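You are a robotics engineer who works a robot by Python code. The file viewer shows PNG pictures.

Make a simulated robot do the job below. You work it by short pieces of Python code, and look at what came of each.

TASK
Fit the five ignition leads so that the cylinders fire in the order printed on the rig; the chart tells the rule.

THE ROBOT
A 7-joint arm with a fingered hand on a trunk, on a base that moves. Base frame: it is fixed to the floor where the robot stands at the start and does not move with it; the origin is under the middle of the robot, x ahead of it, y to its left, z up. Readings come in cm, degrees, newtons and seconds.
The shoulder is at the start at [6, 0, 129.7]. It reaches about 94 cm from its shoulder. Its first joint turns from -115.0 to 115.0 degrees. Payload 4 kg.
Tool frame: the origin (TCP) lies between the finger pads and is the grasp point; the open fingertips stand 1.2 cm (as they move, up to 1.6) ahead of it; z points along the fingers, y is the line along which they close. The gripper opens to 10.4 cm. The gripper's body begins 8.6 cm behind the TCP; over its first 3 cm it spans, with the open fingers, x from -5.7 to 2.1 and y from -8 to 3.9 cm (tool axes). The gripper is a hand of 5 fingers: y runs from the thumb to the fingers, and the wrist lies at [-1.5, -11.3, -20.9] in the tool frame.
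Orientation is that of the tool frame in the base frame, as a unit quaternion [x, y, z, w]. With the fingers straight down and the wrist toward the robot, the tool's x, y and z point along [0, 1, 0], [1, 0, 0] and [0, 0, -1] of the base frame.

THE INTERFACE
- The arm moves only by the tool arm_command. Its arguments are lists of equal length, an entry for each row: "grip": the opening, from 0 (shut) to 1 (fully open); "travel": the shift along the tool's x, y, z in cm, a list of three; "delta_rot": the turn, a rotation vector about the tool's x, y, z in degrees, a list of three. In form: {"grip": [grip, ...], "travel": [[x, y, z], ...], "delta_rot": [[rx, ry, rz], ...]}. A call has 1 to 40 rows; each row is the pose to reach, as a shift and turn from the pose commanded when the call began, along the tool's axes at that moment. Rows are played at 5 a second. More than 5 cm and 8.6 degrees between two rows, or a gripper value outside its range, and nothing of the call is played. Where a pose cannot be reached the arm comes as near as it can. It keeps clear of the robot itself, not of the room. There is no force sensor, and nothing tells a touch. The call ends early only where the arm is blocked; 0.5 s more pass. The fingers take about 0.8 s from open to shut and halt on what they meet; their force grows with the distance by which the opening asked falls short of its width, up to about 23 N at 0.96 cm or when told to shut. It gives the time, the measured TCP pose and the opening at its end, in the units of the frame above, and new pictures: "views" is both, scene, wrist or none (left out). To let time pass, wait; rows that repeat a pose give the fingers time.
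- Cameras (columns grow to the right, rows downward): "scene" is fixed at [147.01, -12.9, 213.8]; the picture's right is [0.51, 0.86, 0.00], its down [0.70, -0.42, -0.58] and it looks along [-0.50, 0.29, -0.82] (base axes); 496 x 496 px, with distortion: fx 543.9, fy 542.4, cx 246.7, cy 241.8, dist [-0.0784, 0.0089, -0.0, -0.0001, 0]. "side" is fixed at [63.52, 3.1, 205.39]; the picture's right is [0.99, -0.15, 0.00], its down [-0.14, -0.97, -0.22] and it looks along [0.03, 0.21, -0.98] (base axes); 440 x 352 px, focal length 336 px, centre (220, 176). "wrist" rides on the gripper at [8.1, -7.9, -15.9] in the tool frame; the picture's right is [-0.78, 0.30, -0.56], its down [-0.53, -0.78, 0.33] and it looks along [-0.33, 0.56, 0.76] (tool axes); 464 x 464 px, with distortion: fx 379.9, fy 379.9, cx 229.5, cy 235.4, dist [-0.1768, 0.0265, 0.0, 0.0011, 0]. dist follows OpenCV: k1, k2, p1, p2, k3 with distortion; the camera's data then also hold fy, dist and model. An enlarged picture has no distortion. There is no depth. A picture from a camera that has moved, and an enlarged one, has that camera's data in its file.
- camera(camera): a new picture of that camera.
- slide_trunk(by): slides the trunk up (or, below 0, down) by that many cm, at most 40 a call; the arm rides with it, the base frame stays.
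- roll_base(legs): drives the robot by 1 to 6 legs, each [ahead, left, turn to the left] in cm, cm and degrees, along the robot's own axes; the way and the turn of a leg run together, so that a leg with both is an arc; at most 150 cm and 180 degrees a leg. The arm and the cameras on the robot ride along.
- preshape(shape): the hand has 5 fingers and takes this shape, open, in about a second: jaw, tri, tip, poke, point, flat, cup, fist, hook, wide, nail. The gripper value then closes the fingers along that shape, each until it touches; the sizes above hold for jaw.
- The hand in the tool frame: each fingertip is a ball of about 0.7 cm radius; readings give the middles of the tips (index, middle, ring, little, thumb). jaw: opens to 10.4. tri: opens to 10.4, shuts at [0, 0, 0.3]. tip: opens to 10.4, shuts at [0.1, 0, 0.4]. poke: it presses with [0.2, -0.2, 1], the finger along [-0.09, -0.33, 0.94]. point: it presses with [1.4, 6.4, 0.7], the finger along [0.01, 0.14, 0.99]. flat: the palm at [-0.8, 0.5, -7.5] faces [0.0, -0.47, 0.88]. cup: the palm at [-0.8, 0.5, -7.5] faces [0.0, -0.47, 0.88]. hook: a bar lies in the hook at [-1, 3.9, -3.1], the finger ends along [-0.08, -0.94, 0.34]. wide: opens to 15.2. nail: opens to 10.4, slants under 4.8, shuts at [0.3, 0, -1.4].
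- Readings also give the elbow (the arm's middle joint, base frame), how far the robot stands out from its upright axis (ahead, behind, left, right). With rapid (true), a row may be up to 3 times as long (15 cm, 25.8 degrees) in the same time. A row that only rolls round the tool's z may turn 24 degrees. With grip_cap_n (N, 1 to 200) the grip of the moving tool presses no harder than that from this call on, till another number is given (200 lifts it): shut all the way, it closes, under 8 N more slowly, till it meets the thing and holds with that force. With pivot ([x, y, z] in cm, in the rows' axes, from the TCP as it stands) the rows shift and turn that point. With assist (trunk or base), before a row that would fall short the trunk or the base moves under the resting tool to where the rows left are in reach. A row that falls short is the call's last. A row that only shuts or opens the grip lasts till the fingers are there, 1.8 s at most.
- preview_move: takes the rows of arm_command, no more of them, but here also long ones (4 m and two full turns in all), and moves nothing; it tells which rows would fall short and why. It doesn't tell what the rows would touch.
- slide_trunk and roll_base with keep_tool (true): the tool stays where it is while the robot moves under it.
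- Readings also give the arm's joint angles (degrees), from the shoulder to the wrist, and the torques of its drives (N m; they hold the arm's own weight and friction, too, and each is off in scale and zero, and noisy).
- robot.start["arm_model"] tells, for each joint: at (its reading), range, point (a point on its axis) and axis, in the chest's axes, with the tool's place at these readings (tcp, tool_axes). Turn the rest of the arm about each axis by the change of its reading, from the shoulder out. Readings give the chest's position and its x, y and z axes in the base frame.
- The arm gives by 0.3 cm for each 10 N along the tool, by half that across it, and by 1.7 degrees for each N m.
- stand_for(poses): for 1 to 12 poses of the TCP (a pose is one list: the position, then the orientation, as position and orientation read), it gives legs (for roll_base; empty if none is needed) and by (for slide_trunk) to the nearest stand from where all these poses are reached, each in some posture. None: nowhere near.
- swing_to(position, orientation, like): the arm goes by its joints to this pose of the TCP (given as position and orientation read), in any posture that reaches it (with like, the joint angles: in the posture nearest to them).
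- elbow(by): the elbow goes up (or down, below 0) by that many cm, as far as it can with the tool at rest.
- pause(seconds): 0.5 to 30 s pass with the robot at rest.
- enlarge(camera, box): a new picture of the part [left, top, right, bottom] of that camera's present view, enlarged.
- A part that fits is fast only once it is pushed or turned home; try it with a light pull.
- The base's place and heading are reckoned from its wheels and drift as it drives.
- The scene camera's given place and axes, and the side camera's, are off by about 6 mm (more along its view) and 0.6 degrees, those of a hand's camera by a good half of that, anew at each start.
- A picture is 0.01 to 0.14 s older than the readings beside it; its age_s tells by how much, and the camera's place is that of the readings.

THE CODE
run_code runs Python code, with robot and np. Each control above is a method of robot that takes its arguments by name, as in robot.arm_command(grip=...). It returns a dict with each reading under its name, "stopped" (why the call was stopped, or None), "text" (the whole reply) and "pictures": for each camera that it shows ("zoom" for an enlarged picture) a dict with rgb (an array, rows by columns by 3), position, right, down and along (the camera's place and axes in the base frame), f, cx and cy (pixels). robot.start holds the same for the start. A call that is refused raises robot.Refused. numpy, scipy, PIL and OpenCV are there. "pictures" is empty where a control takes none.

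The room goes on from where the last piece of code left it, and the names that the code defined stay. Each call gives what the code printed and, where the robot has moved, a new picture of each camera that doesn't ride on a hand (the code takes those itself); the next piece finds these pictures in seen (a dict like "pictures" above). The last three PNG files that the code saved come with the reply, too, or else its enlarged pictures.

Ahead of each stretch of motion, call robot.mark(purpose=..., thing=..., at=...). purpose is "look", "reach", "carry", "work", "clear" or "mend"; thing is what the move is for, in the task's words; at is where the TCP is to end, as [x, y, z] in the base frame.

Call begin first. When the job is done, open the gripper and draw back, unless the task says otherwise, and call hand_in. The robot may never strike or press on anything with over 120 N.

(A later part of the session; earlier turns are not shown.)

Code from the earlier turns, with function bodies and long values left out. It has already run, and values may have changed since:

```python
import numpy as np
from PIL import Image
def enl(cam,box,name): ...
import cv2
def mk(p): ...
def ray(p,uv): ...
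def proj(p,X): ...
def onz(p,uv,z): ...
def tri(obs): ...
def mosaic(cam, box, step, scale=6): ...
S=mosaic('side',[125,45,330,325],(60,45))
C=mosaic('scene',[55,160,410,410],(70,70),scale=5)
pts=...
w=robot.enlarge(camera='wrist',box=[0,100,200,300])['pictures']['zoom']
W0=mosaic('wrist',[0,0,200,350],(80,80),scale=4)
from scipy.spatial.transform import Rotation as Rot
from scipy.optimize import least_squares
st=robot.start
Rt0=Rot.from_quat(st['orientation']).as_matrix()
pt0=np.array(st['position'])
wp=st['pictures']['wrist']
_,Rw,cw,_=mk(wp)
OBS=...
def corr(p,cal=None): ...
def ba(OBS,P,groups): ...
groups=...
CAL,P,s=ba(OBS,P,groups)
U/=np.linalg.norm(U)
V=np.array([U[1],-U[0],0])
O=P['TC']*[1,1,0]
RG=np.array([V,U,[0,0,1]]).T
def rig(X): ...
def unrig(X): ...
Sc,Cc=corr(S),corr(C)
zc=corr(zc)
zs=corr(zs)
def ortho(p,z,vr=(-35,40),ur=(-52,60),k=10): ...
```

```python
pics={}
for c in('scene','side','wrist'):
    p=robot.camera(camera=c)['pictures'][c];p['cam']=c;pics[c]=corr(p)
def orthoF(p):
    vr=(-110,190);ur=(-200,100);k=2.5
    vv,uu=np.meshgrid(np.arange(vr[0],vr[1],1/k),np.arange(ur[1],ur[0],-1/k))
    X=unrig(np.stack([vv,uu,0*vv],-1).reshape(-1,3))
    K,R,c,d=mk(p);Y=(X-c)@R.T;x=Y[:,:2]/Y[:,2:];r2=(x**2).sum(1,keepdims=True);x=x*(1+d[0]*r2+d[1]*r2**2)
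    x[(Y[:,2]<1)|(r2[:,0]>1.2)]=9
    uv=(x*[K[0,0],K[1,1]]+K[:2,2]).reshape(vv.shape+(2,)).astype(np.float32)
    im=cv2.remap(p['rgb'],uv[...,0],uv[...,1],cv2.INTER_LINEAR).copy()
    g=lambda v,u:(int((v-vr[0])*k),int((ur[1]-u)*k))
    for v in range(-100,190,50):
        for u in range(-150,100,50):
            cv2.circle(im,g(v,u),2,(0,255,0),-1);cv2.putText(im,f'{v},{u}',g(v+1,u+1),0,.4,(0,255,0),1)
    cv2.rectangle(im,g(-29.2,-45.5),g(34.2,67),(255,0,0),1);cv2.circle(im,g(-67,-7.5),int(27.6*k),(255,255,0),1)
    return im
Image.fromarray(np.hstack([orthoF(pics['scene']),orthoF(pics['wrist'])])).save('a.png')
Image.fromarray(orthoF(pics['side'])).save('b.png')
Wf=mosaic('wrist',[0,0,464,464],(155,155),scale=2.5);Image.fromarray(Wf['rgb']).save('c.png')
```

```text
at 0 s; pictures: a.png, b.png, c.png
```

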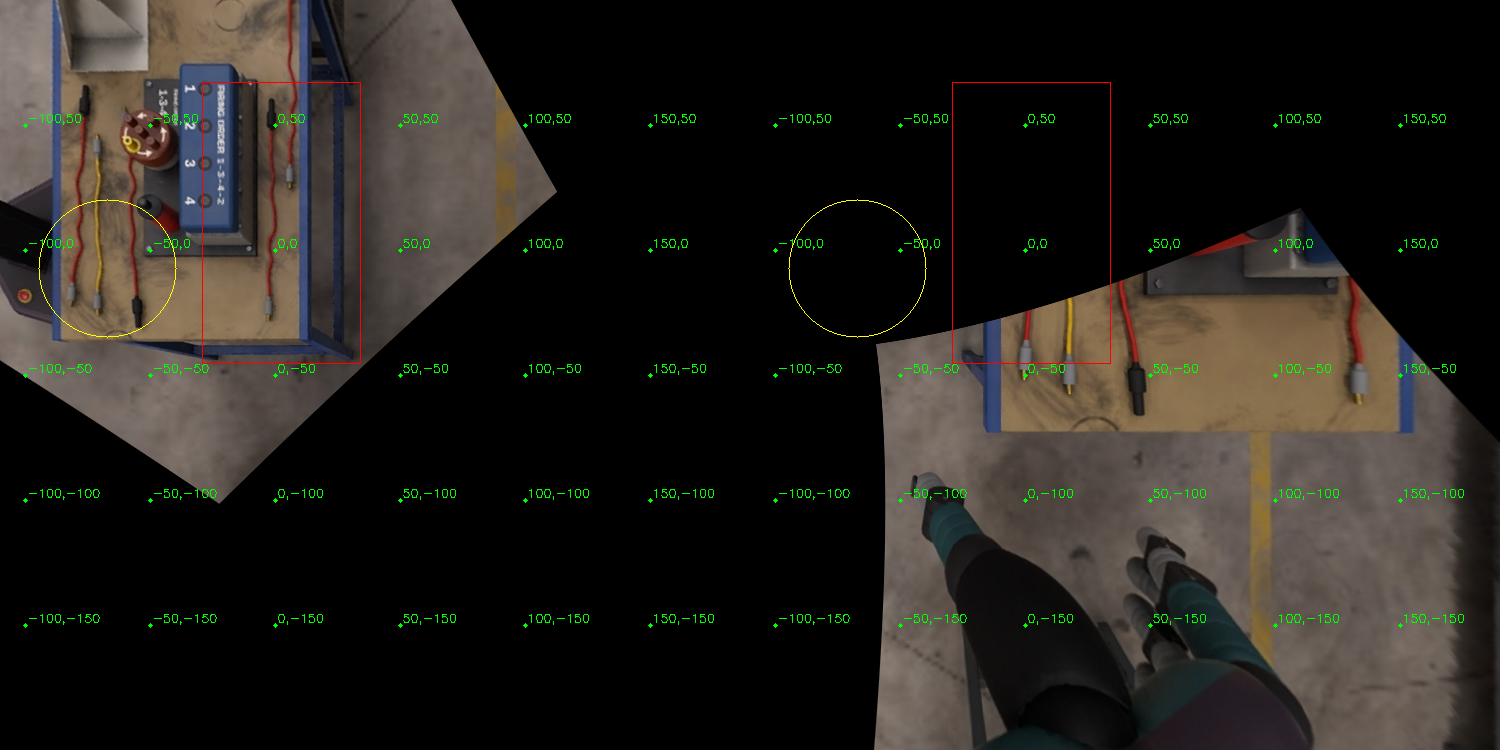

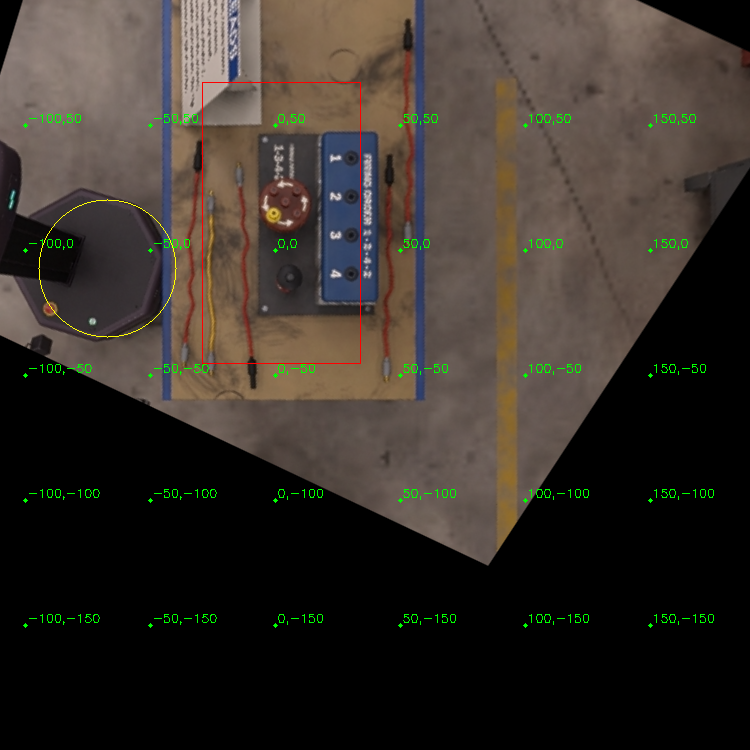

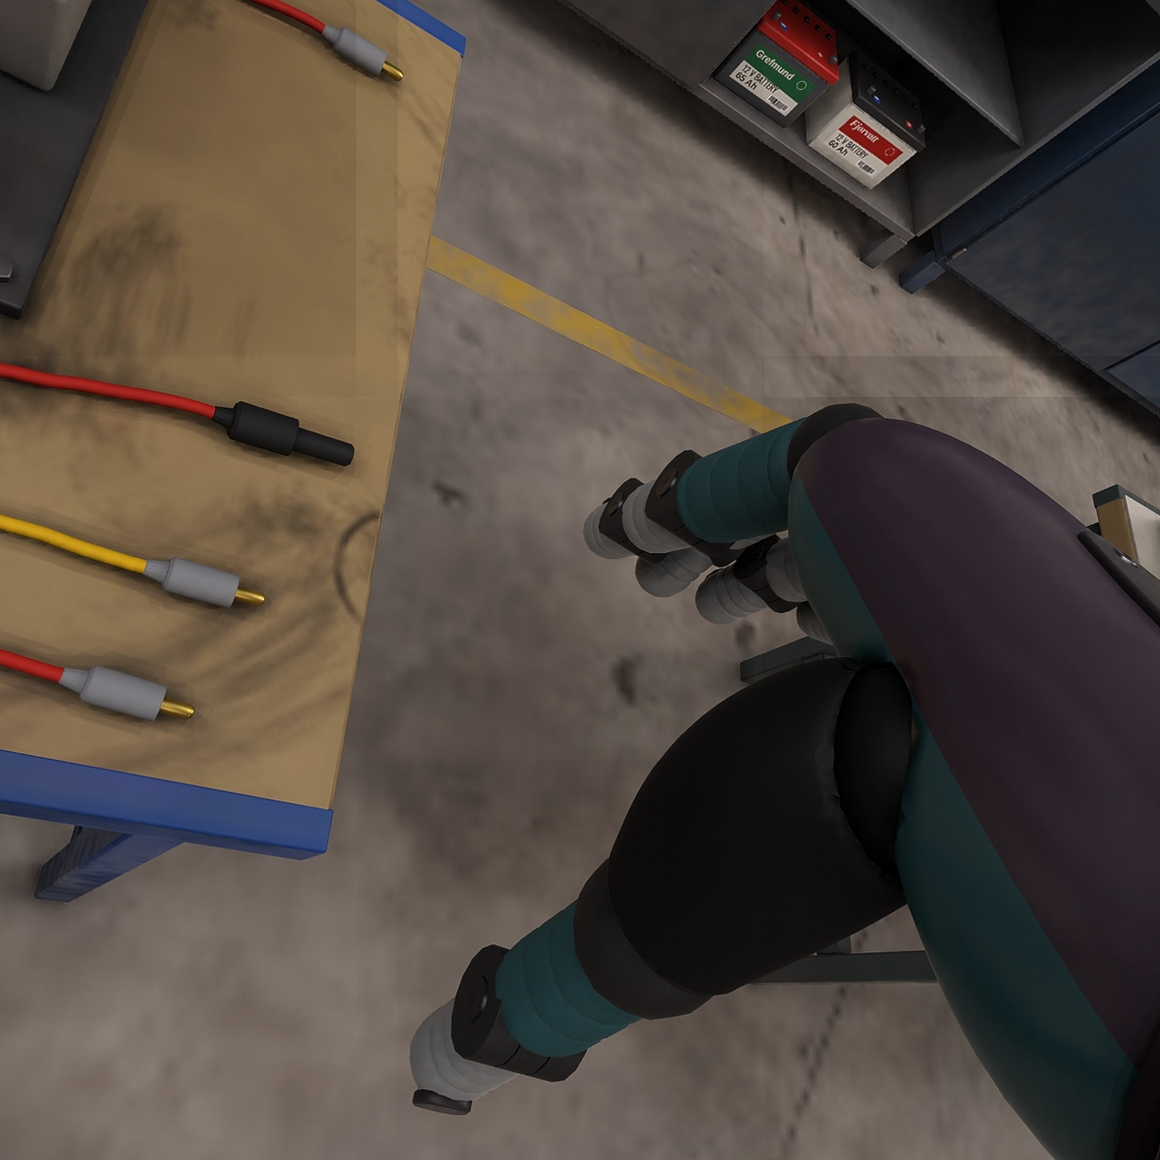

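```python
am=robot.start['arm_model'];Q0=np.array(am['at']);LIM=np.array(am['range']);JP=np.array(am['point']);JA=np.array(am['axis']);JA=JA/np.linalg.norm(JA,axis=1)[:,None]
TCP0=np.array(am['tcp']);RT0=Rot.from_matrix(np.array(am['tool_axes']).T).as_matrix()
def rod(a,t):
    K=np.array([[0,-a[2],a[1]],[a[2],0,-a[0]],[-a[1],a[0],0]]);return np.eye(3)+np.sin(t)*K+(1-np.cos(t))*K@K
def fk(q):
    R=np.eye(3);t=np.zeros(3);ps=[];ax=[]
    for i in range(7):
        ps.append(R@JP[i]+t);ax.append(R@JA[i])
        Ri=rod(JA[i],np.radians(q[i]-Q0[i]));t=t+R@(JP[i]-Ri@JP[i]);R=R@Ri
    return R@TCP0+t,R@RT0,np.array(ps),np.array(ax)
def Rz(d):return rod(np.array([0,0,1.]),np.radians(d))
def ik(p,R,q,it=60,null=0.0):
    q=np.array(q,float)
    for _ in range(it):
        p1,R1,ps,ax=fk(q)
        e=np.r_[p-p1,20*Rot.from_matrix(R@R1.T).as_rotvec()]
        if np.linalg.norm(e)<.01:break
        J=np.vstack([np.cross(ax,p1-ps).T,20*ax.T])
        n=np.linalg.norm(e);e2=e*min(1,8/n)
        dq=J.T@np.linalg.solve(J@J.T+4*np.eye(6),e2)
        q=np.clip(q+np.degrees(dq),LIM[:,0],LIM[:,1])
    return q,np.linalg.norm(e)
# stand = (v,u,heading in rig frame, shoulder z)
def tochest(st_,p,R):
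    Rs=Rz(st_[2]);return Rs.T@(np.array(p)-[st_[0],st_[1],st_[3]]),Rs.T@R
def pickR(az,th,s=1,roll=0):
    a=Rz(az)@[1,0,0];d=np.array([0,0,-1.]);t=np.radians(th)
    z=a*np.sin(t)+d*np.cos(t);x=s*(a*np.cos(t)-d*np.sin(t))
    return rod(a,np.radians(roll))@np.array([x,np.cross(z,x),z]).T
def insR(az,th,s=1):
    h=Rz(az)@[1,0,0];d=np.array([0,0,-1.]);t=np.radians(th)
    z=h*np.cos(t)+d*np.sin(t);x=s*(d*np.cos(t)-h*np.sin(t))
    return np.array([x,np.cross(z,x),z]).T
rng=np.random.default_rng(0)
def sols(st_,p,R,n=12):
    pc,Rc=tochest(st_,p,R);out=[]
    for i in range(n):
        q0=np.array([rng.uniform(-40,40),rng.uniform(20,70),rng.uniform(-40,40),rng.uniform(40,110),rng.uniform(-120,120),rng.uniform(-80,80),rng.uniform(-150,150)])
        q,e=ik(pc,Rc,q0)
        if e<.05: out.append((min((q-LIM[:,0]).min(),(LIM[:,1]-q).min()),q))
    out.sort(key=lambda a:-a[0]);return out
def show(n,st_,p,R):
    o=sols(st_,p,R);print(n,'wrist',(p+R@[-1.5,-11.3,-20.9]).round(0),[(int(m),q.round().astype(int).tolist()) for m,q in o[:3]])
N=(-67.0,-7.5,-16.74,129.75)
show('Ak',N,np.array([-20.6,12.2,81.3]),pickR(87,30))
show('Y1',N,np.array([-17.4,2.2,81.1]),pickR(90,30))
show('Bg',N,np.array([-10.6,9,81.1]),pickR(92,30))
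for s_ in(1,-1):
  show('Ag',N,np.array([-23.9,-34.4,81.1]),pickR(-92,30,s_))
  show('Bk',N,np.array([-7.6,-37.5,81.1]),pickR(-87,30,s_))
for az in(-60,-30,0,30):
  show(f'W1 {az}',N,np.array([14.45,9.7,94.5]),insR(az,30))
  show(f'TC {az}',N,np.array([0,0,95.3]),insR(az,30))
```

```text
Ak wrist [-32.   1.  99.] [(49, [-1, 94, 31, 103, -8, -47, -6]), (49, [-20, 86, 15, 103, -10, -50, 22]), (49, [6, 99, 37, 103, -7, -46, -18])]
Y1 wrist [-29. -10.  98.] [(52, [-16, 84, 0, 100, -32, -49, 41]), (52, [3, 87, 18, 100, -32, -39, 18]), (52, [17, 93, 31, 100, -26, -31, -5])]
Bg wrist [-21.  -3.  98.] [(65, [-20, 85, 6, 86, -31, -36, 43]), (65, [-26, 85, 0, 86, -32, -39, 51]), (65, [-37, 86, -14, 86, -31, -45, 66])]
Ag wrist [-12. -23.  98.] [(35, [14, 94, 26, 62, 115, -79, 33]), (26, [3, 91, 6, 62, 137, -70, 25]), (24, [13, 93, 23, 62, -62, 78, -148])]
Bk wrist [  3. -25.  98.] []
Ag wrist [-35. -25. 100.] [(47, [23, 83, 8, 105, 4, -53, -55]), (47, [8, 82, -6, 105, 5, -52, -35]), (47, [-4, 85, -17, 105, 4, -51, -20])]
Bk wrist [-19. -29. 100.] [(70, [6, 85, -3, 76, 7, -27, -43]), (70, [6, 85, -3, 76, 7, -27, -43]), (69, [1, 85, -10, 76, 3, -26, -31])]
W1 -60 wrist [ -4.  19. 106.] [(24, [-45, 97, -8, 27, -84, 39, 44]), (24, [-52, 100, -38, 27, -49, 32, 39]), (24, [-50, 98, -28, 27, -62, 34, 41])]
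TC -60 wrist [-18.   9. 107.] [(66, [-45, 74, -7, 84, 55, -47, -86]), (58, [-33, 74, 10, 84, 48, -57, -95]), (56, [-30, 75, 14, 84, 46, -59, -98])]
W1 -30 wrist [ -6.   9. 106.] [(51, [-49, 89, -30, 54, 12, -23, -46]), (51, [-37, 85, -5, 54, 14, -25, -76]), (51, [-52, 91, -37, 54, 10, -22, -37])]
TC -30 wrist [-21.  -1. 107.] [(56, [-37, 72, -11, 95, 2, -53, -60]), (56, [-15, 73, 15, 95, -2, -53, -86]), (56, [-10, 75, 22, 95, -2, -52, -93])]
W1 0 wrist [ -3.  -2. 106.] [(47, [-12, 90, 27, 50, -81, -24, -38]), (47, [-4, 96, 48, 50, -103, -14, -37]), (47, [-14, 89, 22, 50, -77, -26, -37])]
TC 0 wrist [-17. -11. 107.] [(62, [-3, 74, 14, 90, -57, -45, -64]), (62, [7, 77, 27, 90, -61, -37, -72]), (62, [24, 91, 51, 90, -63, -17, -95])]
W1 30 wrist [  5.  -9. 106.] []
TC 30 wrist [ -9. -18. 107.] [(55, [2, 80, 14, 70, -109, -58, -34]), (53, [3, 80, 15, 70, -110, -57, -33]), (51, [-5, 79, 3, 70, -98, -64, -36])]
at 0 s; pictures: none, as the robot has not moved
```

```python
robot.mark(purpose='reach',thing='grey boot of the red lead next to the rig',at=unrig([-10.6,9,81.1]).round(1).tolist())
r=robot.preshape(shape='tip');print(r['text'])
Wf=mosaic('wrist',[0,0,464,464],(232,232),scale=1.8);Image.fromarray(Wf['rgb']).save('c.png')
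enl('scene',[0,130,90,220],'a.png')
```

```text
t: 0.9
position: [42.29, -20.27, 112.23]
orientation: [0.707, 0.707, -0.001, 0.0]
gripper_width: 10.32
shape: tip
fingertips: [[0.2, 5.78, 0.3], [-0.95, -0.35, -4.21], [-2.53, -0.84, -5.01], [-3.57, -0.91, -5.47], [0.0, -5.91, 0.25]]
joint angles: [21.1, 23.7, -22.9, 123.3, -95.0, -31.7, 65.1]
joint torques: [-0.96, -11.41, -0.89, -4.11, 0.45, -0.27, 0.02]
elbow: [19.09, -5.11, 161.79]
trunk travel left (down, up): [-87.7, 11.3]
robot x, y, heading: [-0.19, -0.47, -0.1]
stands out: [49.0, 27.6, 27.6, 27.6]
chest position: [0.13, -0.04, 129.75]
chest axes: [[1.0, 0.0, -0.001], [0.0, 1.0, 0.0], [0.001, 0.0, 1.0]]
at 1 s; pictures: scene, side, c.png, a.png
```

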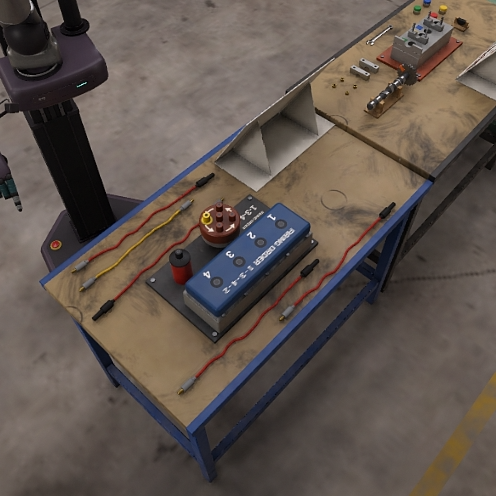

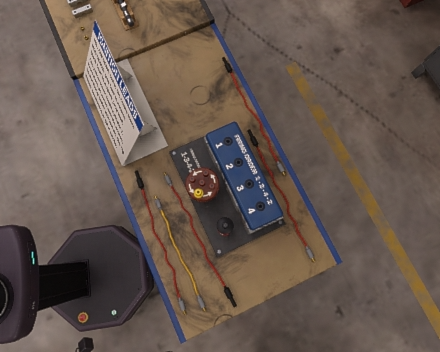

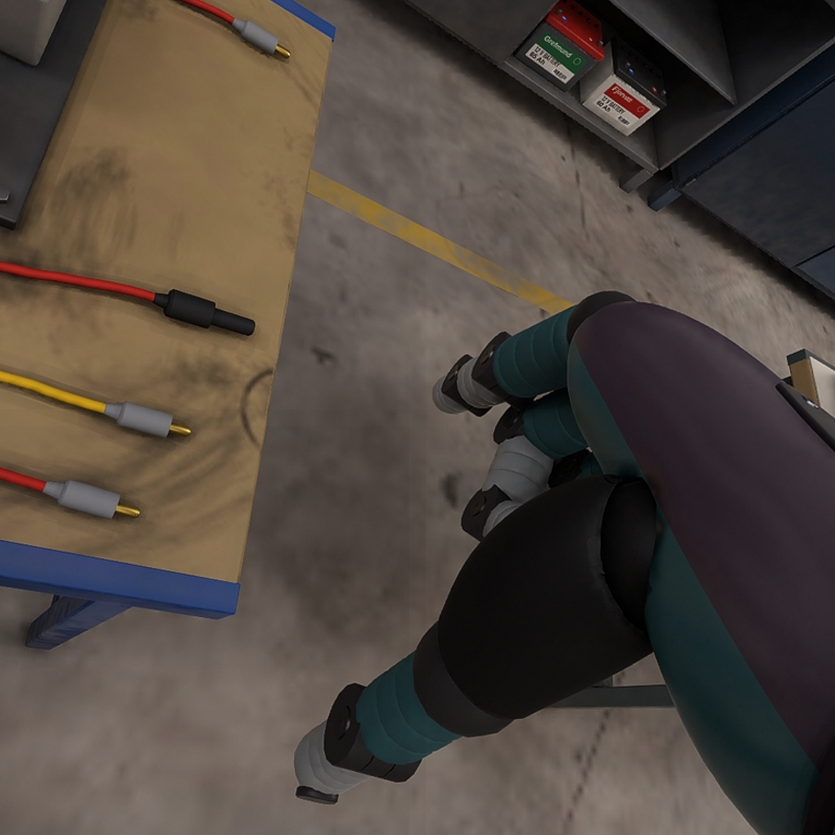

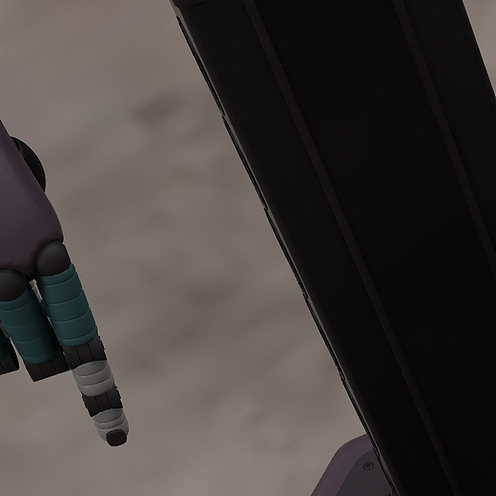

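```python
HS={'itip':(.2,1.9,.3,.72),'iDIP':(.4,2.9,-1.5,.9),'iPIP':(.8,3.8,-3.7,1),'iP':(1,3.2,-5.8,1),'iM':(1.3,2.4,-8,1.2),
'ttip':(0,-1.9,.3,.72),'tIP':(.3,-3.2,-2,1),'tP':(.4,-3.8,-4.5,1.2),'tM':(.4,-4,-7,1.6),'tB':(0,-4.5,-10,2.3),
'mD':(-.9,1,-2.3,.9),'mP':(-1.1,3.1,-3.3,1),'rD':(-2.7,.6,-3,.9),'rP':(-3,2.9,-3.7,1),'lD':(-4,.4,-3.8,.9),'lP':(-4.7,2.3,-4.6,1),
'mM':(-.9,2.6,-7.8,1.2),'rM':(-2.9,2.4,-8,1.2),'lM':(-4.7,1.8,-8.5,1.2),'p1':(-3.6,-.5,-11,2.2),'p2':(0,-.5,-11,2.2),'p3':(-3,-3.5,-13,2.6),'p4':(0,-3.5,-13,2.6),
'f1':(-1.5,-6.3,-14.3,3.6),'f2':(-1.5,-8.8,-17.6,4),'wr':(-1.5,-11.3,-20.9,4.8),'cam':(8.6,-8.7,-17,2.5),'br':(4.5,-8,-16.5,1.5)}
def sbox(X,lo,hi):
    d=np.maximum(np.array(lo)-X,X-np.array(hi));return np.linalg.norm(np.maximum(d,0),axis=1)+np.minimum(d.max(1),0)
def scyl(X,c,r,z0,z1):
    d=np.stack([np.linalg.norm(X[:,:2]-np.array(c)[:2],axis=1)-r,np.maximum(z0-X[:,2],X[:,2]-z1)],1);return np.linalg.norm(np.maximum(d,0),axis=1)+np.minimum(d.max(1),0)
SOCK={k:rig(P[k]) for k in('T1','T2','T3','T4','TC','coil','W1','W2','W3','W4')}
def env(X,filled=(),table=True):
    e={'plate':sbox(X,(-5.9,-24.9,80),(21.9,18.9,81.3)),'head':sbox(X,(7.5,-22.4,80),(21.4,16.4,88.5)),'cover':sbox(X,(8.3,-21.6,80),(20.5,15.6,92.6)),
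    'dist':scyl(X,(0,0),5.8,80,91.5),'coilb':scyl(X,SOCK['coil'],2.9,80,92)}
    if table:e['table']=sbox(X,(-29.2,-45.5,0),(34.2,67,80.2))
    n=np.array([-24.3,13.6])/np.hypot(24.3,13.6)
    e['chart']=np.maximum.reduce([(X[:,[0,2]]-[-23.7,81.5])@n,X[:,0]+5.3-(X[:,2]-80)*(-4.7/26),21-X[:,1],X[:,2]-106])
    for k,s in SOCK.items():
        if k in filled:e[k]=np.minimum(scyl(X,s,1.08 if k[0]=='W' else .9,85,s[2]+3.6),scyl(X,s,.45,85,s[2]+7))
        elif k[0]!='W':e[k]=scyl(X,s,.95,85,s[2])
    return e
def clear(p,R,filled=(),n=3,skip=('itip','ttip')):
    names=[k for k in HS if k not in skip];A=np.array([HS[k] for k in names]);X=p+A[:,:3]@R.T
    out=[]
    for k,d in env(X,filled).items():
        d=d-A[:,3];i=d.argmin();out.append((round(float(d[i]),1),k,names[i]))
    return sorted(out)[:n]
def show(n,st_,p,R,filled=()):
    p=np.array(p,float);o=sols(st_,p,R,8);print(n,clear(p,R,filled),[(int(m),q.round().astype(int).tolist()) for m,q in o[:2]])
F=(70,-5,180,129.75)
for roll in(0,-10,10):show(f'Ck {roll}',F,[25.8,8.6,81.3],pickR(89,45,-1,roll))
for az in(150,180,210,240):show(f'W3 {az}',F,SOCK['W3']+[0,0,2],insR(az,45,-1))
show('Cg',F,[25,-35,81.1],pickR(-90,27,1))
for az in(60,80,100,120):show(f'T3 {az}',F,SOCK['T3']+[0,0,2],insR(az,27,1),['W3'])
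show('Dg',F,[30.3,-5,81.1],pickR(-90,27,1))
for az in(180,200,220,240):show(f'T4 {az}',F,SOCK['T4']+[0,0,2],insR(az,27,1),['W3','T3'])
show('Dk',F,[22,28,81.3],pickR(60,45,-1));show('Dk0',F,[30.3,41.5,81.3],pickR(90,45,-1))
for az in(150,180,210):show(f'W4 {az}',F,SOCK['W4']+[0,0,2],insR(az,45,-1),['W3','T3','T4'])
```

```text
Ck 0 [(-0.5, 'head', 'iPIP'), (0.3, 'plate', 'iDIP'), (0.4, 'cover', 'iPIP')] [(46, [-28, 93, -22, 105, 48, -45, -24]), (46, [-6, 88, -4, 105, 42, -62, -45])]
Ck -10 [(-0.8, 'head', 'iPIP'), (0.0, 'plate', 'iDIP'), (0.1, 'cover', 'iPIP')] [(48, [-19, 86, -16, 104, 49, -40, -44]), (48, [-45, 100, -38, 104, 32, -20, 1])]
Ck 10 [(-0.0, 'head', 'iPIP'), (0.7, 'table', 'tIP'), (0.8, 'plate', 'iDIP')] [(47, [-40, 102, -27, 105, 54, -47, -8]), (12, [80, 131, 46, 105, 151, 84, 58])]
W3 150 [(1.0, 'cover', 'lD'), (5.0, 'head', 'lP'), (11.0, 'coilb', 'tIP')] [(48, [-26, 72, -1, 87, 116, -62, 35]), (38, [-11, 74, 20, 87, 98, -76, 39])]
W3 180 [(1.0, 'cover', 'lD'), (5.0, 'head', 'lP'), (10.1, 'dist', 'iDIP')] [(46, [-19, 68, 4, 106, 72, -56, 50]), (46, [-12, 68, 10, 106, 68, -62, 48])]
W3 210 [(0.9, 'cover', 'lP'), (5.0, 'head', 'lP'), (8.7, 'dist', 'iDIP')] [(36, [20, 74, 27, 116, 19, -68, 32]), (36, [33, 82, 39, 116, 15, -73, 17])]
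W3 240 [(0.9, 'cover', 'lP'), (5.0, 'head', 'lP'), (7.9, 'dist', 'iDIP')] [(39, [64, 97, 54, 112, -3, -37, -27]), (39, [17, 68, 7, 112, -24, -53, 52])]
Cg [(1.4, 'table', 'rD'), (3.3, 'plate', 'lP'), (3.7, 'head', 'lM')] [(53, [6, 98, 40, 99, 5, -50, -19]), (53, [-10, 88, 24, 99, 5, -48, 6])]
T3 60 [(1.6, 'T1', 'iDIP'), (1.9, 'TC', 'iDIP'), (2.4, 'T3', 'iDIP')] [(27, [-28, 100, -46, 29, -19, 75, 43]), (27, [-24, 97, -25, 29, -42, 78, 48])]
T3 80 [(0.8, 'cover', 'cam'), (1.7, 'T1', 'iDIP'), (2.4, 'T3', 'iDIP')] [(57, [-33, 87, -29, 59, -55, 51, 60]), (54, [-23, 83, -10, 59, -77, 61, 65])]
T3 100 [(0.6, 'cover', 'cam'), (2.3, 'T1', 'iDIP'), (2.4, 'T3', 'iDIP')] [(70, [-39, 84, -35, 78, -86, 32, 87]), (70, [-39, 83, -34, 78, 93, -33, -93])]
T3 120 [(0.6, 'cover', 'cam'), (0.8, 'W3', 'f1'), (2.4, 'T3', 'iDIP')] [(58, [-52, 96, -56, 90, 33, -24, -19]), (56, [-2, 74, 10, 90, 31, -59, -90])]
Dg [(1.4, 'table', 'rD'), (4.1, 'head', 'iPIP'), (4.8, 'plate', 'mP')] [(40, [49, 89, 18, 111, -46, -38, 1]), (40, [27, 85, 1, 111, -46, -54, 22])]
T4 180 [(0.7, 'cover', 'cam'), (0.8, 'T3', 'iDIP'), (2.4, 'T4', 'iDIP')] [(54, [23, 75, 0, 82, -74, -60, -49]), (48, [17, 76, -9, 82, -68, -66, -47])]
T4 200 [(1.0, 'cover', 'cam'), (1.9, 'T3', 'iDIP'), (2.4, 'T4', 'iDIP')] [(49, [32, 81, 10, 65, -110, -65, -35]), (47, [30, 81, 6, 65, -105, -68, -35])]
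T4 220 [(2.4, 'T4', 'iDIP'), (3.0, 'cover', 'iPIP'), (3.1, 'T3', 'iDIP')] [(25, [25, 91, -4, 39, -113, -90, -26]), (24, [24, 91, -6, 39, -111, -91, -27])]
T4 240 [(2.4, 'T4', 'iDIP'), (3.0, 'cover', 'iPIP'), (3.5, 'T2', 'tIP')] []
Dk [(-3.4, 'head', 'cam'), (-2.5, 'cover', 'cam'), (1.0, 'table', 'iDIP')] [(66, [11, 89, -13, 81, 67, -40, -64]), (63, [2, 92, -24, 81, 73, -30, -58])]
Dk0 [(1.0, 'table', 'iDIP'), (16.2, 'plate', 'cam'), (16.4, 'head', 'cam')] [(63, [38, 90, -20, 85, -9, -52, -34]), (62, [32, 93, -27, 85, -7, -53, -25])]
W4 150 [(1.0, 'cover', 'lD'), (4.7, 'W3', 'iDIP'), (5.0, 'head', 'lP')] [(34, [-22, 77, 19, 77, 107, -81, 36]), (34, [-21, 77, 19, 77, 107, -81, 36])]
W4 180 [(1.0, 'cover', 'lD'), (3.3, 'W3', 'iPIP'), (5.0, 'head', 'lP')] [(53, [-25, 69, 9, 98, 83, -62, 43]), (50, [-23, 70, 12, 98, 81, -64, 42])]
W4 210 [(0.9, 'cover', 'lP'), (2.3, 'W3', 'mP'), (5.0, 'head', 'lP')] [(40, [-3, 71, 20, 112, 35, -67, 41]), (40, [-28, 68, -6, 112, 40, -52, 63])]
at 1 s; pictures: none, as the robot has not moved
```

```python
print(rig(onz(Cc,(822,866),81.3)),rig(onz(Cc,(648,722),81.3)))
for z in(87,88,89):print(z,rig(onz(Cc,(822,815),z)))
def twist(a,b):
    th=np.radians(b[2]-a[2]);d=Rz(-a[2])[:2,:2]@(np.array(b[:2])-a[:2])
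    if abs(th)<1e-6:return [d[0],d[1],0]
    Vm=np.array([[np.sin(th),-(1-np.cos(th))],[1-np.cos(th),np.sin(th)]])/th
    x=np.linalg.solve(Vm,d);return [x[0],x[1],b[2]-a[2]]
def arc(a,l,n=30):
    out=[]
    for s in np.linspace(0,1,n):
        th=np.radians(l[2])*s
        Vm=np.array([[np.sin(th),-(1-np.cos(th))],[1-np.cos(th),np.sin(th)]])/th if abs(th)>1e-9 else np.eye(2)
        out.append(np.r_[np.array(a[:2])+Rz(a[2])[:2,:2]@Vm@(np.array(l[:2])*s),a[2]+l[2]*s])
    return np.array(out)
WP=[(-67,-7.5,-16.74),(-55,-74,35),(58,-76,140),(69,-6,180)]
for a_,b_ in zip(WP,WP[1:]):
    l=twist(a_,b_);A_=arc(a_,l);X=np.c_[A_[:,:2],np.full(len(A_),10)]
    print(np.round(l,1),np.hypot(*l[:2]),'clear',(sbox(X,(-29.2,-45.5,0),(34.2,67,80)).min()-27.6).round(1),'min u',A_[:,1].min().round(1),'max v',A_[:,0].max().round(1))
```

```text
[ 20.90906243 -22.09841144  81.3       ] [  7.78235207 -22.40072002  81.3       ]
87 [ 21.00643918 -21.77800052  87.        ]
88 [ 21.39174124 -22.09710174  88.        ]
89 [ 21.77704331 -22.41620296  89.        ]
[  1.3 -69.9  51.7] 69.92586494434495 clear 9.3 min u -74.0 max v -55.0
[   3.4 -130.5  105. ] 130.5318437656762 clear 10.8 min u -102.9 max v 58.0
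[ 13.9 -71.   40. ] 72.31872974561412 clear 6.3 min u -76.0 max v 70.9
at 1 s; pictures: none, as the robot has not moved
```

```python
robot.mark(purpose='reach',thing='black boot of the red lead behind the engine',at=unrig([25.8,8.6,81.3]).round(1).tolist())
r=robot.roll_base(legs=[[1.3,-69.9,51.7]]);print(r['text'])
def stand(r):
    c=rig(r['chest position']);ax=np.array(r['chest axes'])[0];return (c[0],c[1],np.degrees(np.arctan2(ax@U,ax@V)),c[2])
print(np.round(stand(r),1),rig(r['position']))
```

```text
t: 4.8
position: [72.43, -40.19, 112.36]
orientation: [0.326, 0.945, -0.001, 0.0]
gripper_width: 10.41
shape: tip
fingertips: [[-0.02, 5.77, 0.26], [-0.91, -0.43, -4.62], [-2.5, -0.71, -5.55], [-3.61, -0.89, -6.11], [0.03, -6.03, 0.13]]
joint angles: [21.1, 23.7, -22.9, 123.3, -95.2, -31.8, 65.2]
joint torques: [-0.99, -11.51, -1.18, -4.27, 0.24, -0.2, 0.1]
elbow: [46.43, -48.95, 161.83]
trunk travel left (down, up): [-87.7, 11.3]
robot x, y, heading: [30.5, -60.95, 51.7]
stands out: [49.0, 27.6, 27.6, 27.6]
chest position: [30.49, -60.74, 129.71]
chest axes: [[0.6185, 0.7858, -0.0009], [-0.7858, 0.6185, -0.0006], [0.0001, 0.0011, 1.0]]
cut short: leg 1
[-55.3 -74.5  35.1 129.7] [ -9.23702447 -66.87988208 112.36      ]
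at 5 s; pictures: scene, side
```

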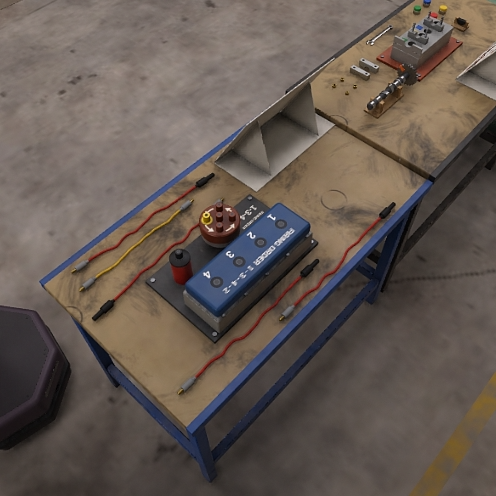

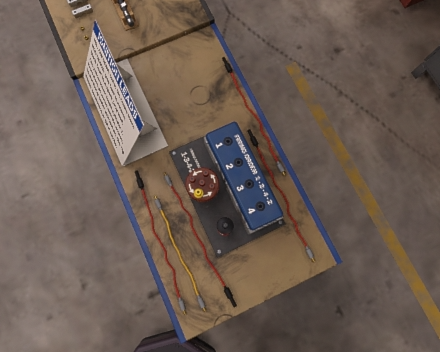

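```python
print(r['stopped'],{k:v for k,v in r.items() if k not in('pictures','text') and k not in robot.start})
def snap(c,box=None):
    p=robot.enlarge(camera=c,box=[int(round(b)) for b in box])['pictures']['zoom'] if box is not None else robot.camera(camera=c)['pictures'][c]
    p['cam']=c;return p
p=corr(snap('scene',[0,270,220,490]));im=p['rgb'].copy();s_=stand(r)
for z,col in((2,(0,255,0)),(22,(255,255,0))):
    t=np.linspace(0,2*np.pi,80);uv=proj(p,unrig(np.c_[s_[0]+27.6*np.cos(t),s_[1]+27.6*np.sin(t),z+0*t]))
    cv2.polylines(im,[uv.astype(np.int32)],True,col,1)
Image.fromarray(im).save('a.png')
Image.fromarray(snap('wrist')['rgb']).save('b.png')
```

```text
None {'cut short': 'leg 1'}
at 5 s; pictures: a.png, b.png
```

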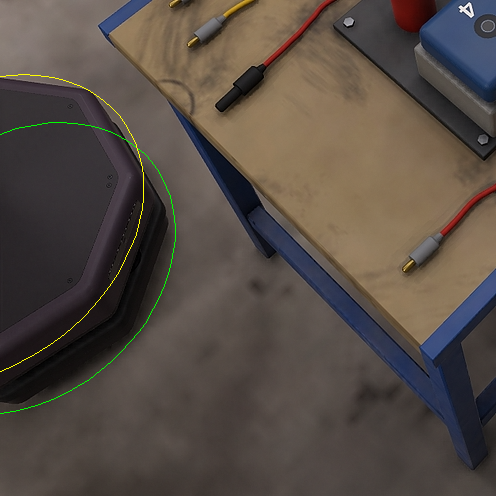

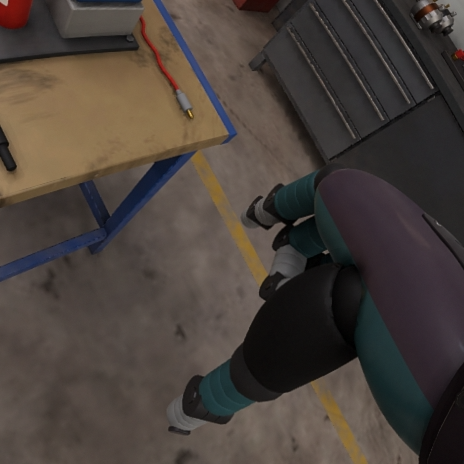

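```python
s_=stand(r)
legs=[np.round(twist(s_[:3],WP[2]),1).tolist(),np.round(twist(WP[2],WP[3]),1).tolist()];print(legs)
r=robot.roll_base(legs=legs);print(r['text'])
print(np.round(stand(r),1),rig(r['position']))
Image.fromarray(snap('wrist')['rgb']).save('b.png')
```

```text
[[3.9, -130.8, 104.9], [13.9, -71.0, 40.0]]
t: 15.1
position: [82.99, 50.24, 112.39]
orientation: [0.801, -0.599, 0.0, -0.001]
gripper_width: 10.41
shape: tip
fingertips: [[-0.02, 5.77, 0.26], [-0.91, -0.43, -4.62], [-2.5, -0.71, -5.55], [-3.61, -0.89, -6.11], [0.03, -6.03, 0.13]]
joint angles: [21.1, 23.8, -22.9, 123.3, -95.2, -31.8, 65.2]
joint torques: [-1.33, -11.63, -0.95, -3.7, 0.39, -0.15, 0.03]
elbow: [109.46, 42.3, 161.81]
trunk travel left (down, up): [-87.7, 11.3]
robot x, y, heading: [129.28, 42.94, -163.8]
stands out: [49.0, 27.6, 27.6, 27.6]
chest position: [129.15, 42.67, 129.76]
chest axes: [[-0.9588, -0.2841, -0.0009], [0.2841, -0.9588, -0.0005], [-0.0007, -0.0007, 1.0]]
cut short: leg 1
[ 68.9  -3.9 179.8 129.8] [ 26.91961562  16.67725931 112.39      ]
at 15 s; pictures: scene, side, b.png
```

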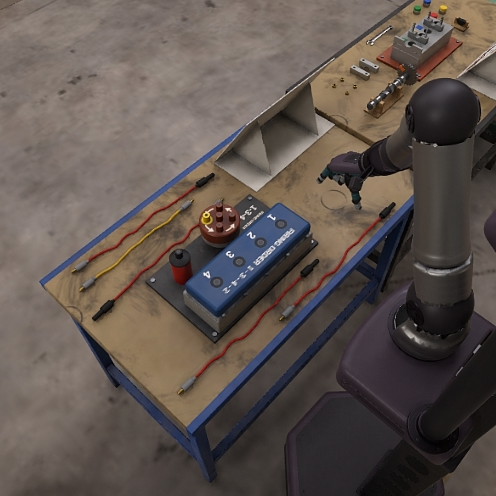

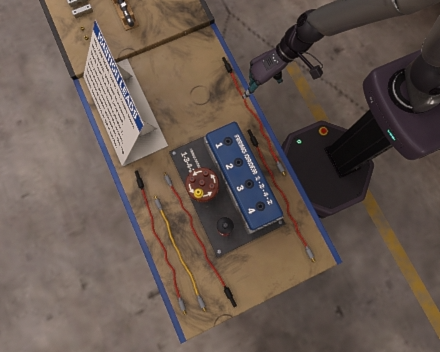

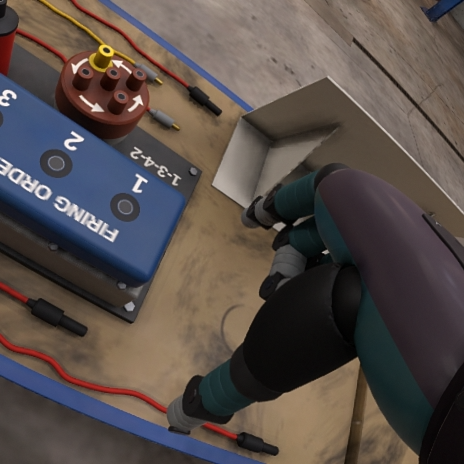

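```python
def mos(cam,box,step,scale):
    l,t,r_,b=box;base=snap(cam)
    f=base['f']*scale;W,H=int((r_-l)*scale),int((b-t)*scale);cx,cy=(base['cx']-l)*scale,(base['cy']-t)*scale
    out=np.zeros((H,W,3),np.float32);wt=np.zeros((H,W,1),np.float32);K0=np.array([[f,0,cx],[0,f,cy],[0,0,1]]);R0=mk(base)[1]
    for y in np.arange(t,b,step[1]):
        for x in np.arange(l,r_,step[0]):
            p=snap(cam,[max(0,x-6),max(0,y-6),min(x+step[0]+6,base['rgb'].shape[1]),min(y+step[1]+6,base['rgb'].shape[0])])
            K,R,c,d=mk(p);Hm=K0@R0@R.T@np.linalg.inv(K)
            im=cv2.warpPerspective(p['rgb'].astype(np.float32),Hm,(W,H),flags=cv2.INTER_CUBIC)
            m=np.zeros(p['rgb'].shape[:2],np.float32);m[3:-3,3:-3]=1;m=cv2.warpPerspective(m,Hm,(W,H))[...,None]
            out+=im*m;wt+=m
    q={k:base[k] for k in('position','right','down','along')};q.update(f=f,cx=cx,cy=cy,rgb=np.clip(out/np.maximum(wt,1e-3),0,255).astype(np.uint8),cam=cam);return q
def save(im,n):Image.fromarray(im['rgb'] if isinstance(im,dict) else im).save(n)
hs=mos('side',[230,5,350,115],(60,55),6);hc=mos('scene',[305,115,425,225],(60,55),6)
save(np.hstack([hs['rgb'],hc['rgb']]),'a.png')
W1=mos('wrist',[0,0,300,464],(100,116),3);W1['r']=r;save(W1,'b.png')
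```

```text
at 15 s; pictures: a.png, b.png
```

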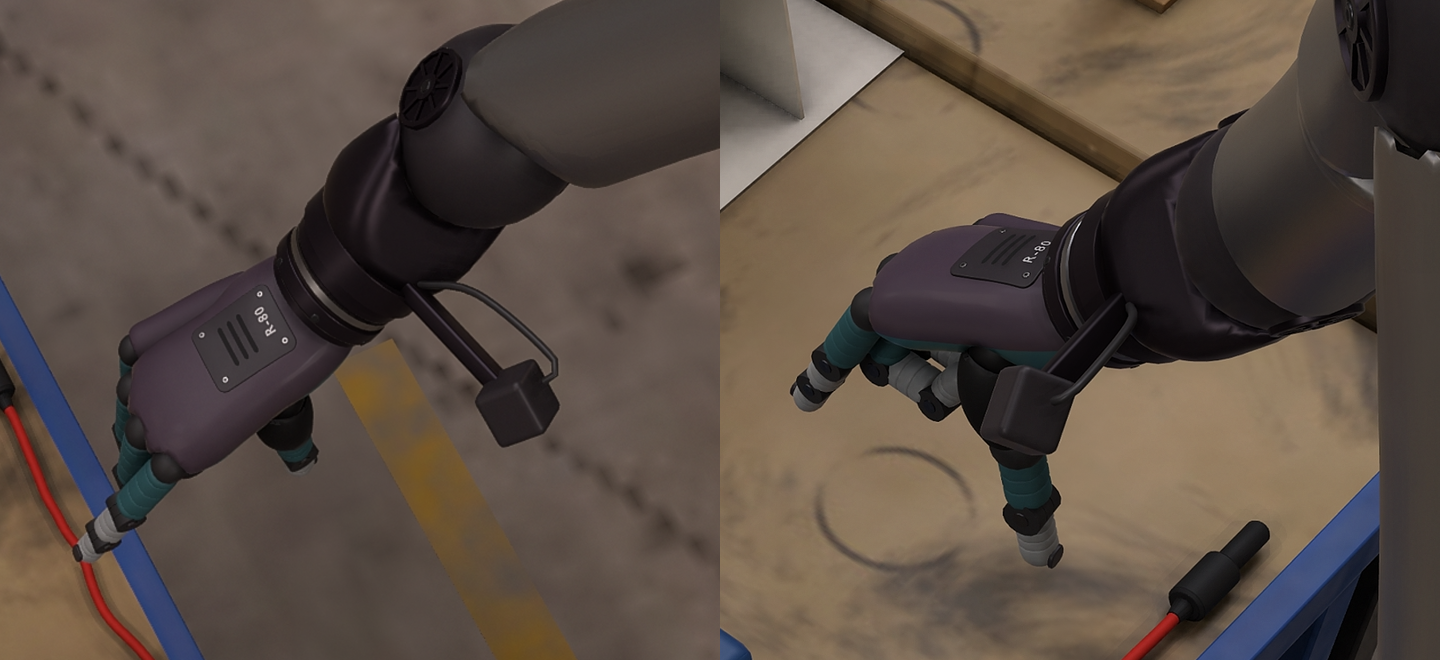

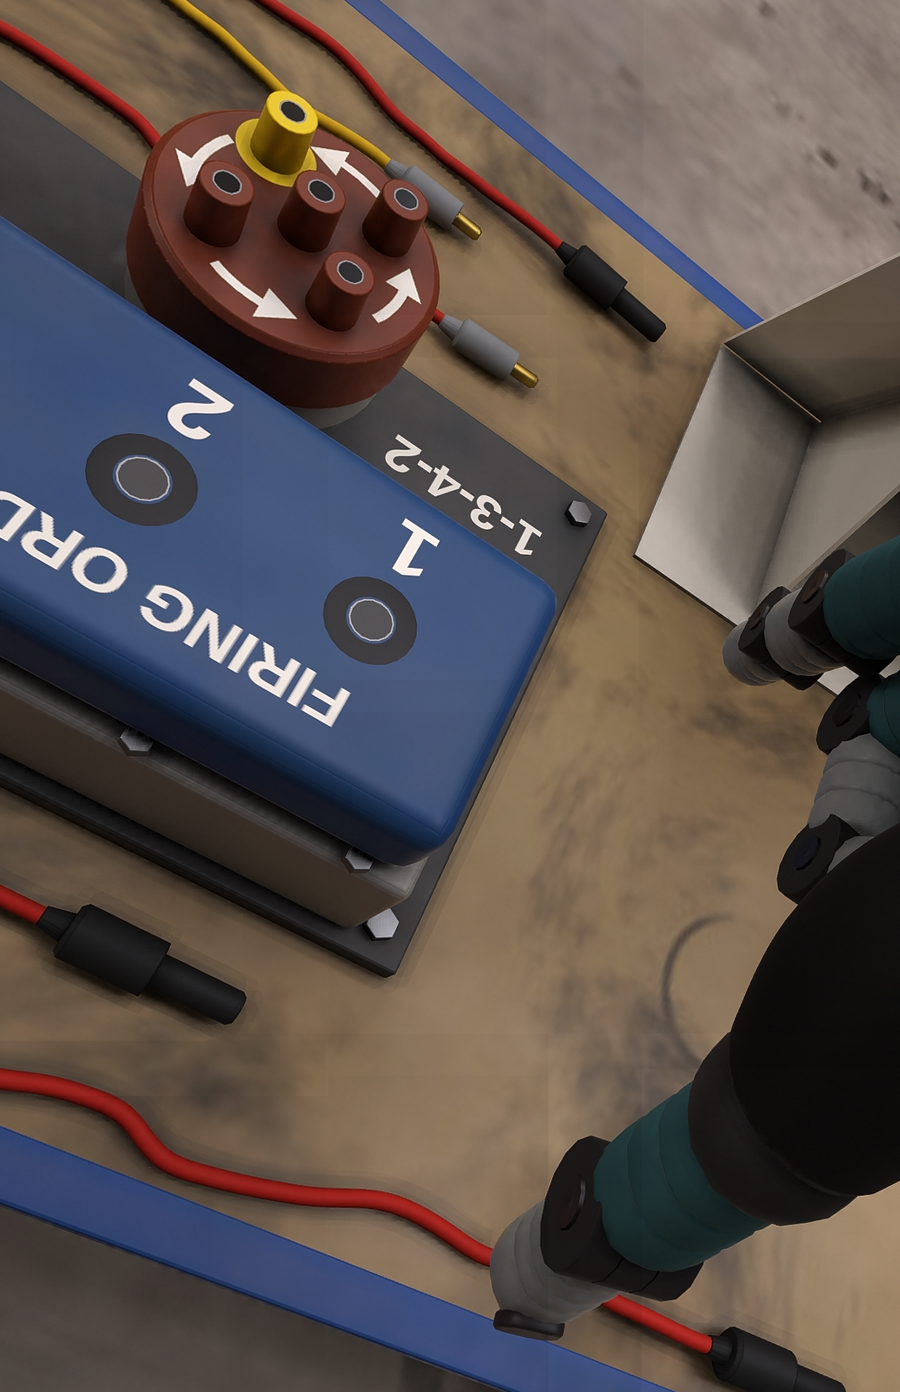

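```python
from scipy import ndimage as ndi
from scipy.optimize import minimize
HS['cam']=(8.55,-8.6,-16.9,2.0)
CAMP=np.array([8.1,-7.9,-15.9]);CAMR=Rot.from_matrix((Rw@Rt0)).as_matrix()   # rows: right,down,along in tool axes
ST={0:np.zeros(4),1:np.zeros(4)};STC={0:np.zeros(3),1:np.array(r['chest position'])*[1,1,0]};CUR=1
def r2w(k,stv=None):
    s=(stv or ST)[k];R=Rz(s[3]);return R,STC[k]+s[:3]-R@STC[k]
def corr(p,cal=None,stv=None,d2=None):
    d=(cal or CAL)[p['cam']]
    if d2 is not None:d=d+d2
    elif stv is None:d=d+p.get('d2',0)
    K,R,c,ds=mk(p);R2=Rot.from_rotvec(np.radians(d[3:])).as_matrix()@R;c=c+R.T@d[:3]
    if p['cam']=='wrist':
        A,t=r2w(p['st'],stv);c=A@c+t;R2=R2@A.T
    q=dict(p);q.update(position=c,right=R2[0],down=R2[1],along=R2[2]);return q
W0['st']=0;W1['st']=1
def samp(pc,X,col=False):
    uv=proj(pc,X.reshape(-1,3));im=pc['rgb'].astype(np.float32)
    g=im if col else im.mean(2,keepdims=True)
    return np.stack([ndi.map_coordinates(g[...,i],[uv[:,1],uv[:,0]],order=1,cval=np.nan) for i in range(g.shape[2])],-1).reshape(X.shape[:-1]+(-1,))
def ring(pc,X,kind,rad=.4):
    rr=np.arange(.55,1.95,.025) if kind=='W' else np.arange(.25,.7,.015)
    k=50;h=rr[-1]+rad+.2;g=np.arange(-h,h,1/k);xx,yy=np.meshgrid(g,g)
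    pat=samp(pc,X+np.stack([xx,yy,0*xx],-1),True)
    if np.isnan(pat).mean()>.15:return None,0
    pat=np.nan_to_num(pat,nan=float(np.nanmean(pat)));pat=pat[...,2] if kind=='W' else pat.min(2)+pat.max(2)
    t=np.linspace(0,2*np.pi,48,endpoint=False)
    def sc(o):
        v=ndi.map_coordinates(pat,[(o[1]+np.outer(rr,np.sin(t))+h)*k,(o[0]+np.outer(rr,np.cos(t))+h)*k],order=1)
        d=np.diff(v,axis=0);return -(d.mean(1)**2).sum(),(d**2).mean(1).sum()
    gs=np.arange(-rad,rad+.01,.05);b=min(((sc((a,b))[0],a,b) for a in gs for b in gs))
    o=minimize(lambda o:sc(o)[0],b[1:],method='Nelder-Mead',options=dict(xatol=.002,fatol=1e9,initial_simplex=np.array(b[1:])+[[0,0],[.03,0],[0,.03]])).x
    a,b=sc(o);return proj(pc,X+[o[0],o[1],0])[0],-a/b
def ba(OBS,P,groups,verbose=True):
    names=sorted({o[0] for o in OBS});cams=['side','scene','wrist'];sts=sorted(ST)
    pics={id(o[1]):o[1] for o in OBS};wp=[i for i,p in pics.items() if p['cam']=='wrist']
    x0=np.concatenate([CAL[c] for c in cams]+[ST[k] for k in sts]+[pics[i].get('d2',np.zeros(6)) for i in wp]+[P[n] for n in names])
    n1=18+4*len(sts);n2=n1+6*len(wp);ix={n:i for i,n in enumerate(names)}
    D={i:(np.array([ix[o[0]] for o in OBS if o[1] is p]),np.array([o[2] for o in OBS if o[1] is p],float),np.array([o[3] for o in OBS if o[1] is p],float)) for i,p in pics.items()}
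    def un(x):return {c:x[6*i:6*i+6] for i,c in enumerate(cams)},dict(zip(sts,x[18:n1].reshape(-1,4))),dict(zip(wp,x[n1:n2].reshape(-1,6))),x[n2:].reshape(-1,3)
    def f(x,parts=False):
        cal,stv,d2,X=un(x);r=[]
        for i,p in pics.items():
            a,uv,sg=D[i];r.append(((proj(corr(p,cal,stv,d2.get(i)),X[a])-uv)/sg[:,None]).ravel())
        if parts:return [round(float(np.sqrt((a**2).mean())),1) for a in r]
        for c in cams:r.append(cal[c]/((.55 if c=='wrist' else 1)*np.array([.45,.45,.7,.45,.45,.45])))
        for k in sts:r.append(stv[k]/([.01,.01,.01,.01] if k==0 else [5,5,.05,4]))
        for i in wp:r.append(d2[i]/[.04,.04,.04,.06,.06,.06])
        for g,sg in groups:
            z=np.array([X[ix[n],2] for n in g]);r.append((z-z.mean())/sg)
        return np.concatenate(r)
    s=least_squares(f,x0,loss='soft_l1',x_scale='jac',max_nfev=40);cal,stv,d2,X=un(s.x)
    CAL.update(cal);ST.update(stv);P.update(dict(zip(names,X)))
    for i in wp:pics[i]['d2']=d2[i]
    global U,V,O,RG,SOCK,Sc,Cc
    U=P['W1']-P['W4'];U[2]=0;U/=np.linalg.norm(U);V=np.array([U[1],-U[0],0]);O=P['TC']*[1,1,0];RG=np.array([V,U,[0,0,1]]).T
    SOCK={k:rig(P[k]) for k in SOCK};Sc,Cc=corr(S),corr(C)
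    if verbose:print('cost',round(s.cost,1),f(s.x,True),'wrist',CAL['wrist'].round(2),'stand',ST[CUR].round(2),'zT',P['TC'][2].round(2),'zW',P['W1'][2].round(2),'W1-W4',np.linalg.norm(P['W1']-P['W4']).round(2))
for k,uv in {'T1':(292,111),'T3':(227,181),'TC':(321,190),'T2':(405,198),'T4':(350,272),'W2':(143,478),'W1':(369,620),'b1':(579,512),'Ak_neck':(563,248),'Ak_tip':(659,334),'Y1_tip':(479,236),'Bg_tip':(536,383),'Ck_neck':(43,917),'Ck_tip':(235,1007),'Dk_neck':(712,1345),'chartc':(635,556)}.items():OBS.append((k,W1,uv,2.5))
ba(OBS,P,groups)
new=[]
for o in OBS:
    if o[0] in SOCK:
        uv,q=ring(corr(o[1]),P[o[0]],o[0][0],.2);print(o[0],o[1]['cam'],np.round(uv-o[2],1),round(q,2),end='; ')
        o=(o[0],o[1],uv,.4 if o[1]['cam']!='wrist' else .5)
    new.append(o)
OBS=new;print();ba(OBS,P,groups)
print({k:v.round(2).tolist() for k,v in SOCK.items()})
```

```text
cost 18.9 [0.4, 0.4, 0.5, 0.5] wrist [ 0.01  0.08 -0.16  0.12  0.33 -0.08] stand [ 1.08 -2.09  0.01 -0.87] zT 93.23 zW 92.21 W1-W4 25.45
T1 side [-1.2 -1.4] 0.94; T1 scene [-2.   1.9] 0.93; T3 side [-0.4 -1. ] 0.9; T3 scene [-0.1 -0. ] 0.88; T4 side [ 0.2 -1.3] 0.9; T4 scene [0.4 0.2] 0.85; T2 side [-0.2 -1.3] 0.94; T2 scene [-0.4 -0.5] 0.87; TC side [ 0.1 -1.2] 0.9; TC scene [-0.8 -0.5] 0.87; coil side [-0.3 -0.4] 0.89; coil scene [-0.9  0.1] 0.86; W1 side [-0.7 -0.6] 0.96; W1 scene [0.5 0.2] 0.87; W2 side [ 0.2 -0.5] 0.96; W2 scene [ 0.5 -0.4] 0.89; W3 side [-0.  -0.6] 0.96; W3 scene [ 0.5 -0.5] 0.87; W4 side [-0.3 -0.9] 0.96; W4 scene [0.1 0.2] 0.89; T1 wrist [0.4 0.1] 0.92; T3 wrist [-0.2  0.7] 0.89; TC wrist [-0.1  0.5] 0.89; T2 wrist [0.8 0.5] 0.87; T4 wrist [ 0.  -0.2] 0.89; W2 wrist [-0.2  0.4] 0.89; W1 wrist [ 2.  -0.5] 0.9; 
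cost 17.8 [0.4, 0.3, 0.5, 0.5] wrist [-0.02  0.05 -0.2   0.14  0.38 -0.1 ] stand [ 1.06 -1.95  0.02 -0.92] zT 93.19 zW 92.16 W1-W4 25.5
{'T1': [-2.54, -2.55, 93.19], 'T2': [-2.54, 2.54, 93.18], 'T3': [2.55, -2.54, 93.19], 'T4': [2.55, 2.55, 93.18], 'TC': [0.0, 0.0, 93.19], 'coil': [1.0, -16.5, 93.69], 'W1': [14.5, 9.76, 92.16], 'W2': [14.5, 1.26, 92.16], 'W3': [14.5, -7.24, 92.16], 'W4': [14.5, -15.74, 92.16]}
at 15 s; pictures: none, as the robot has not moved
```

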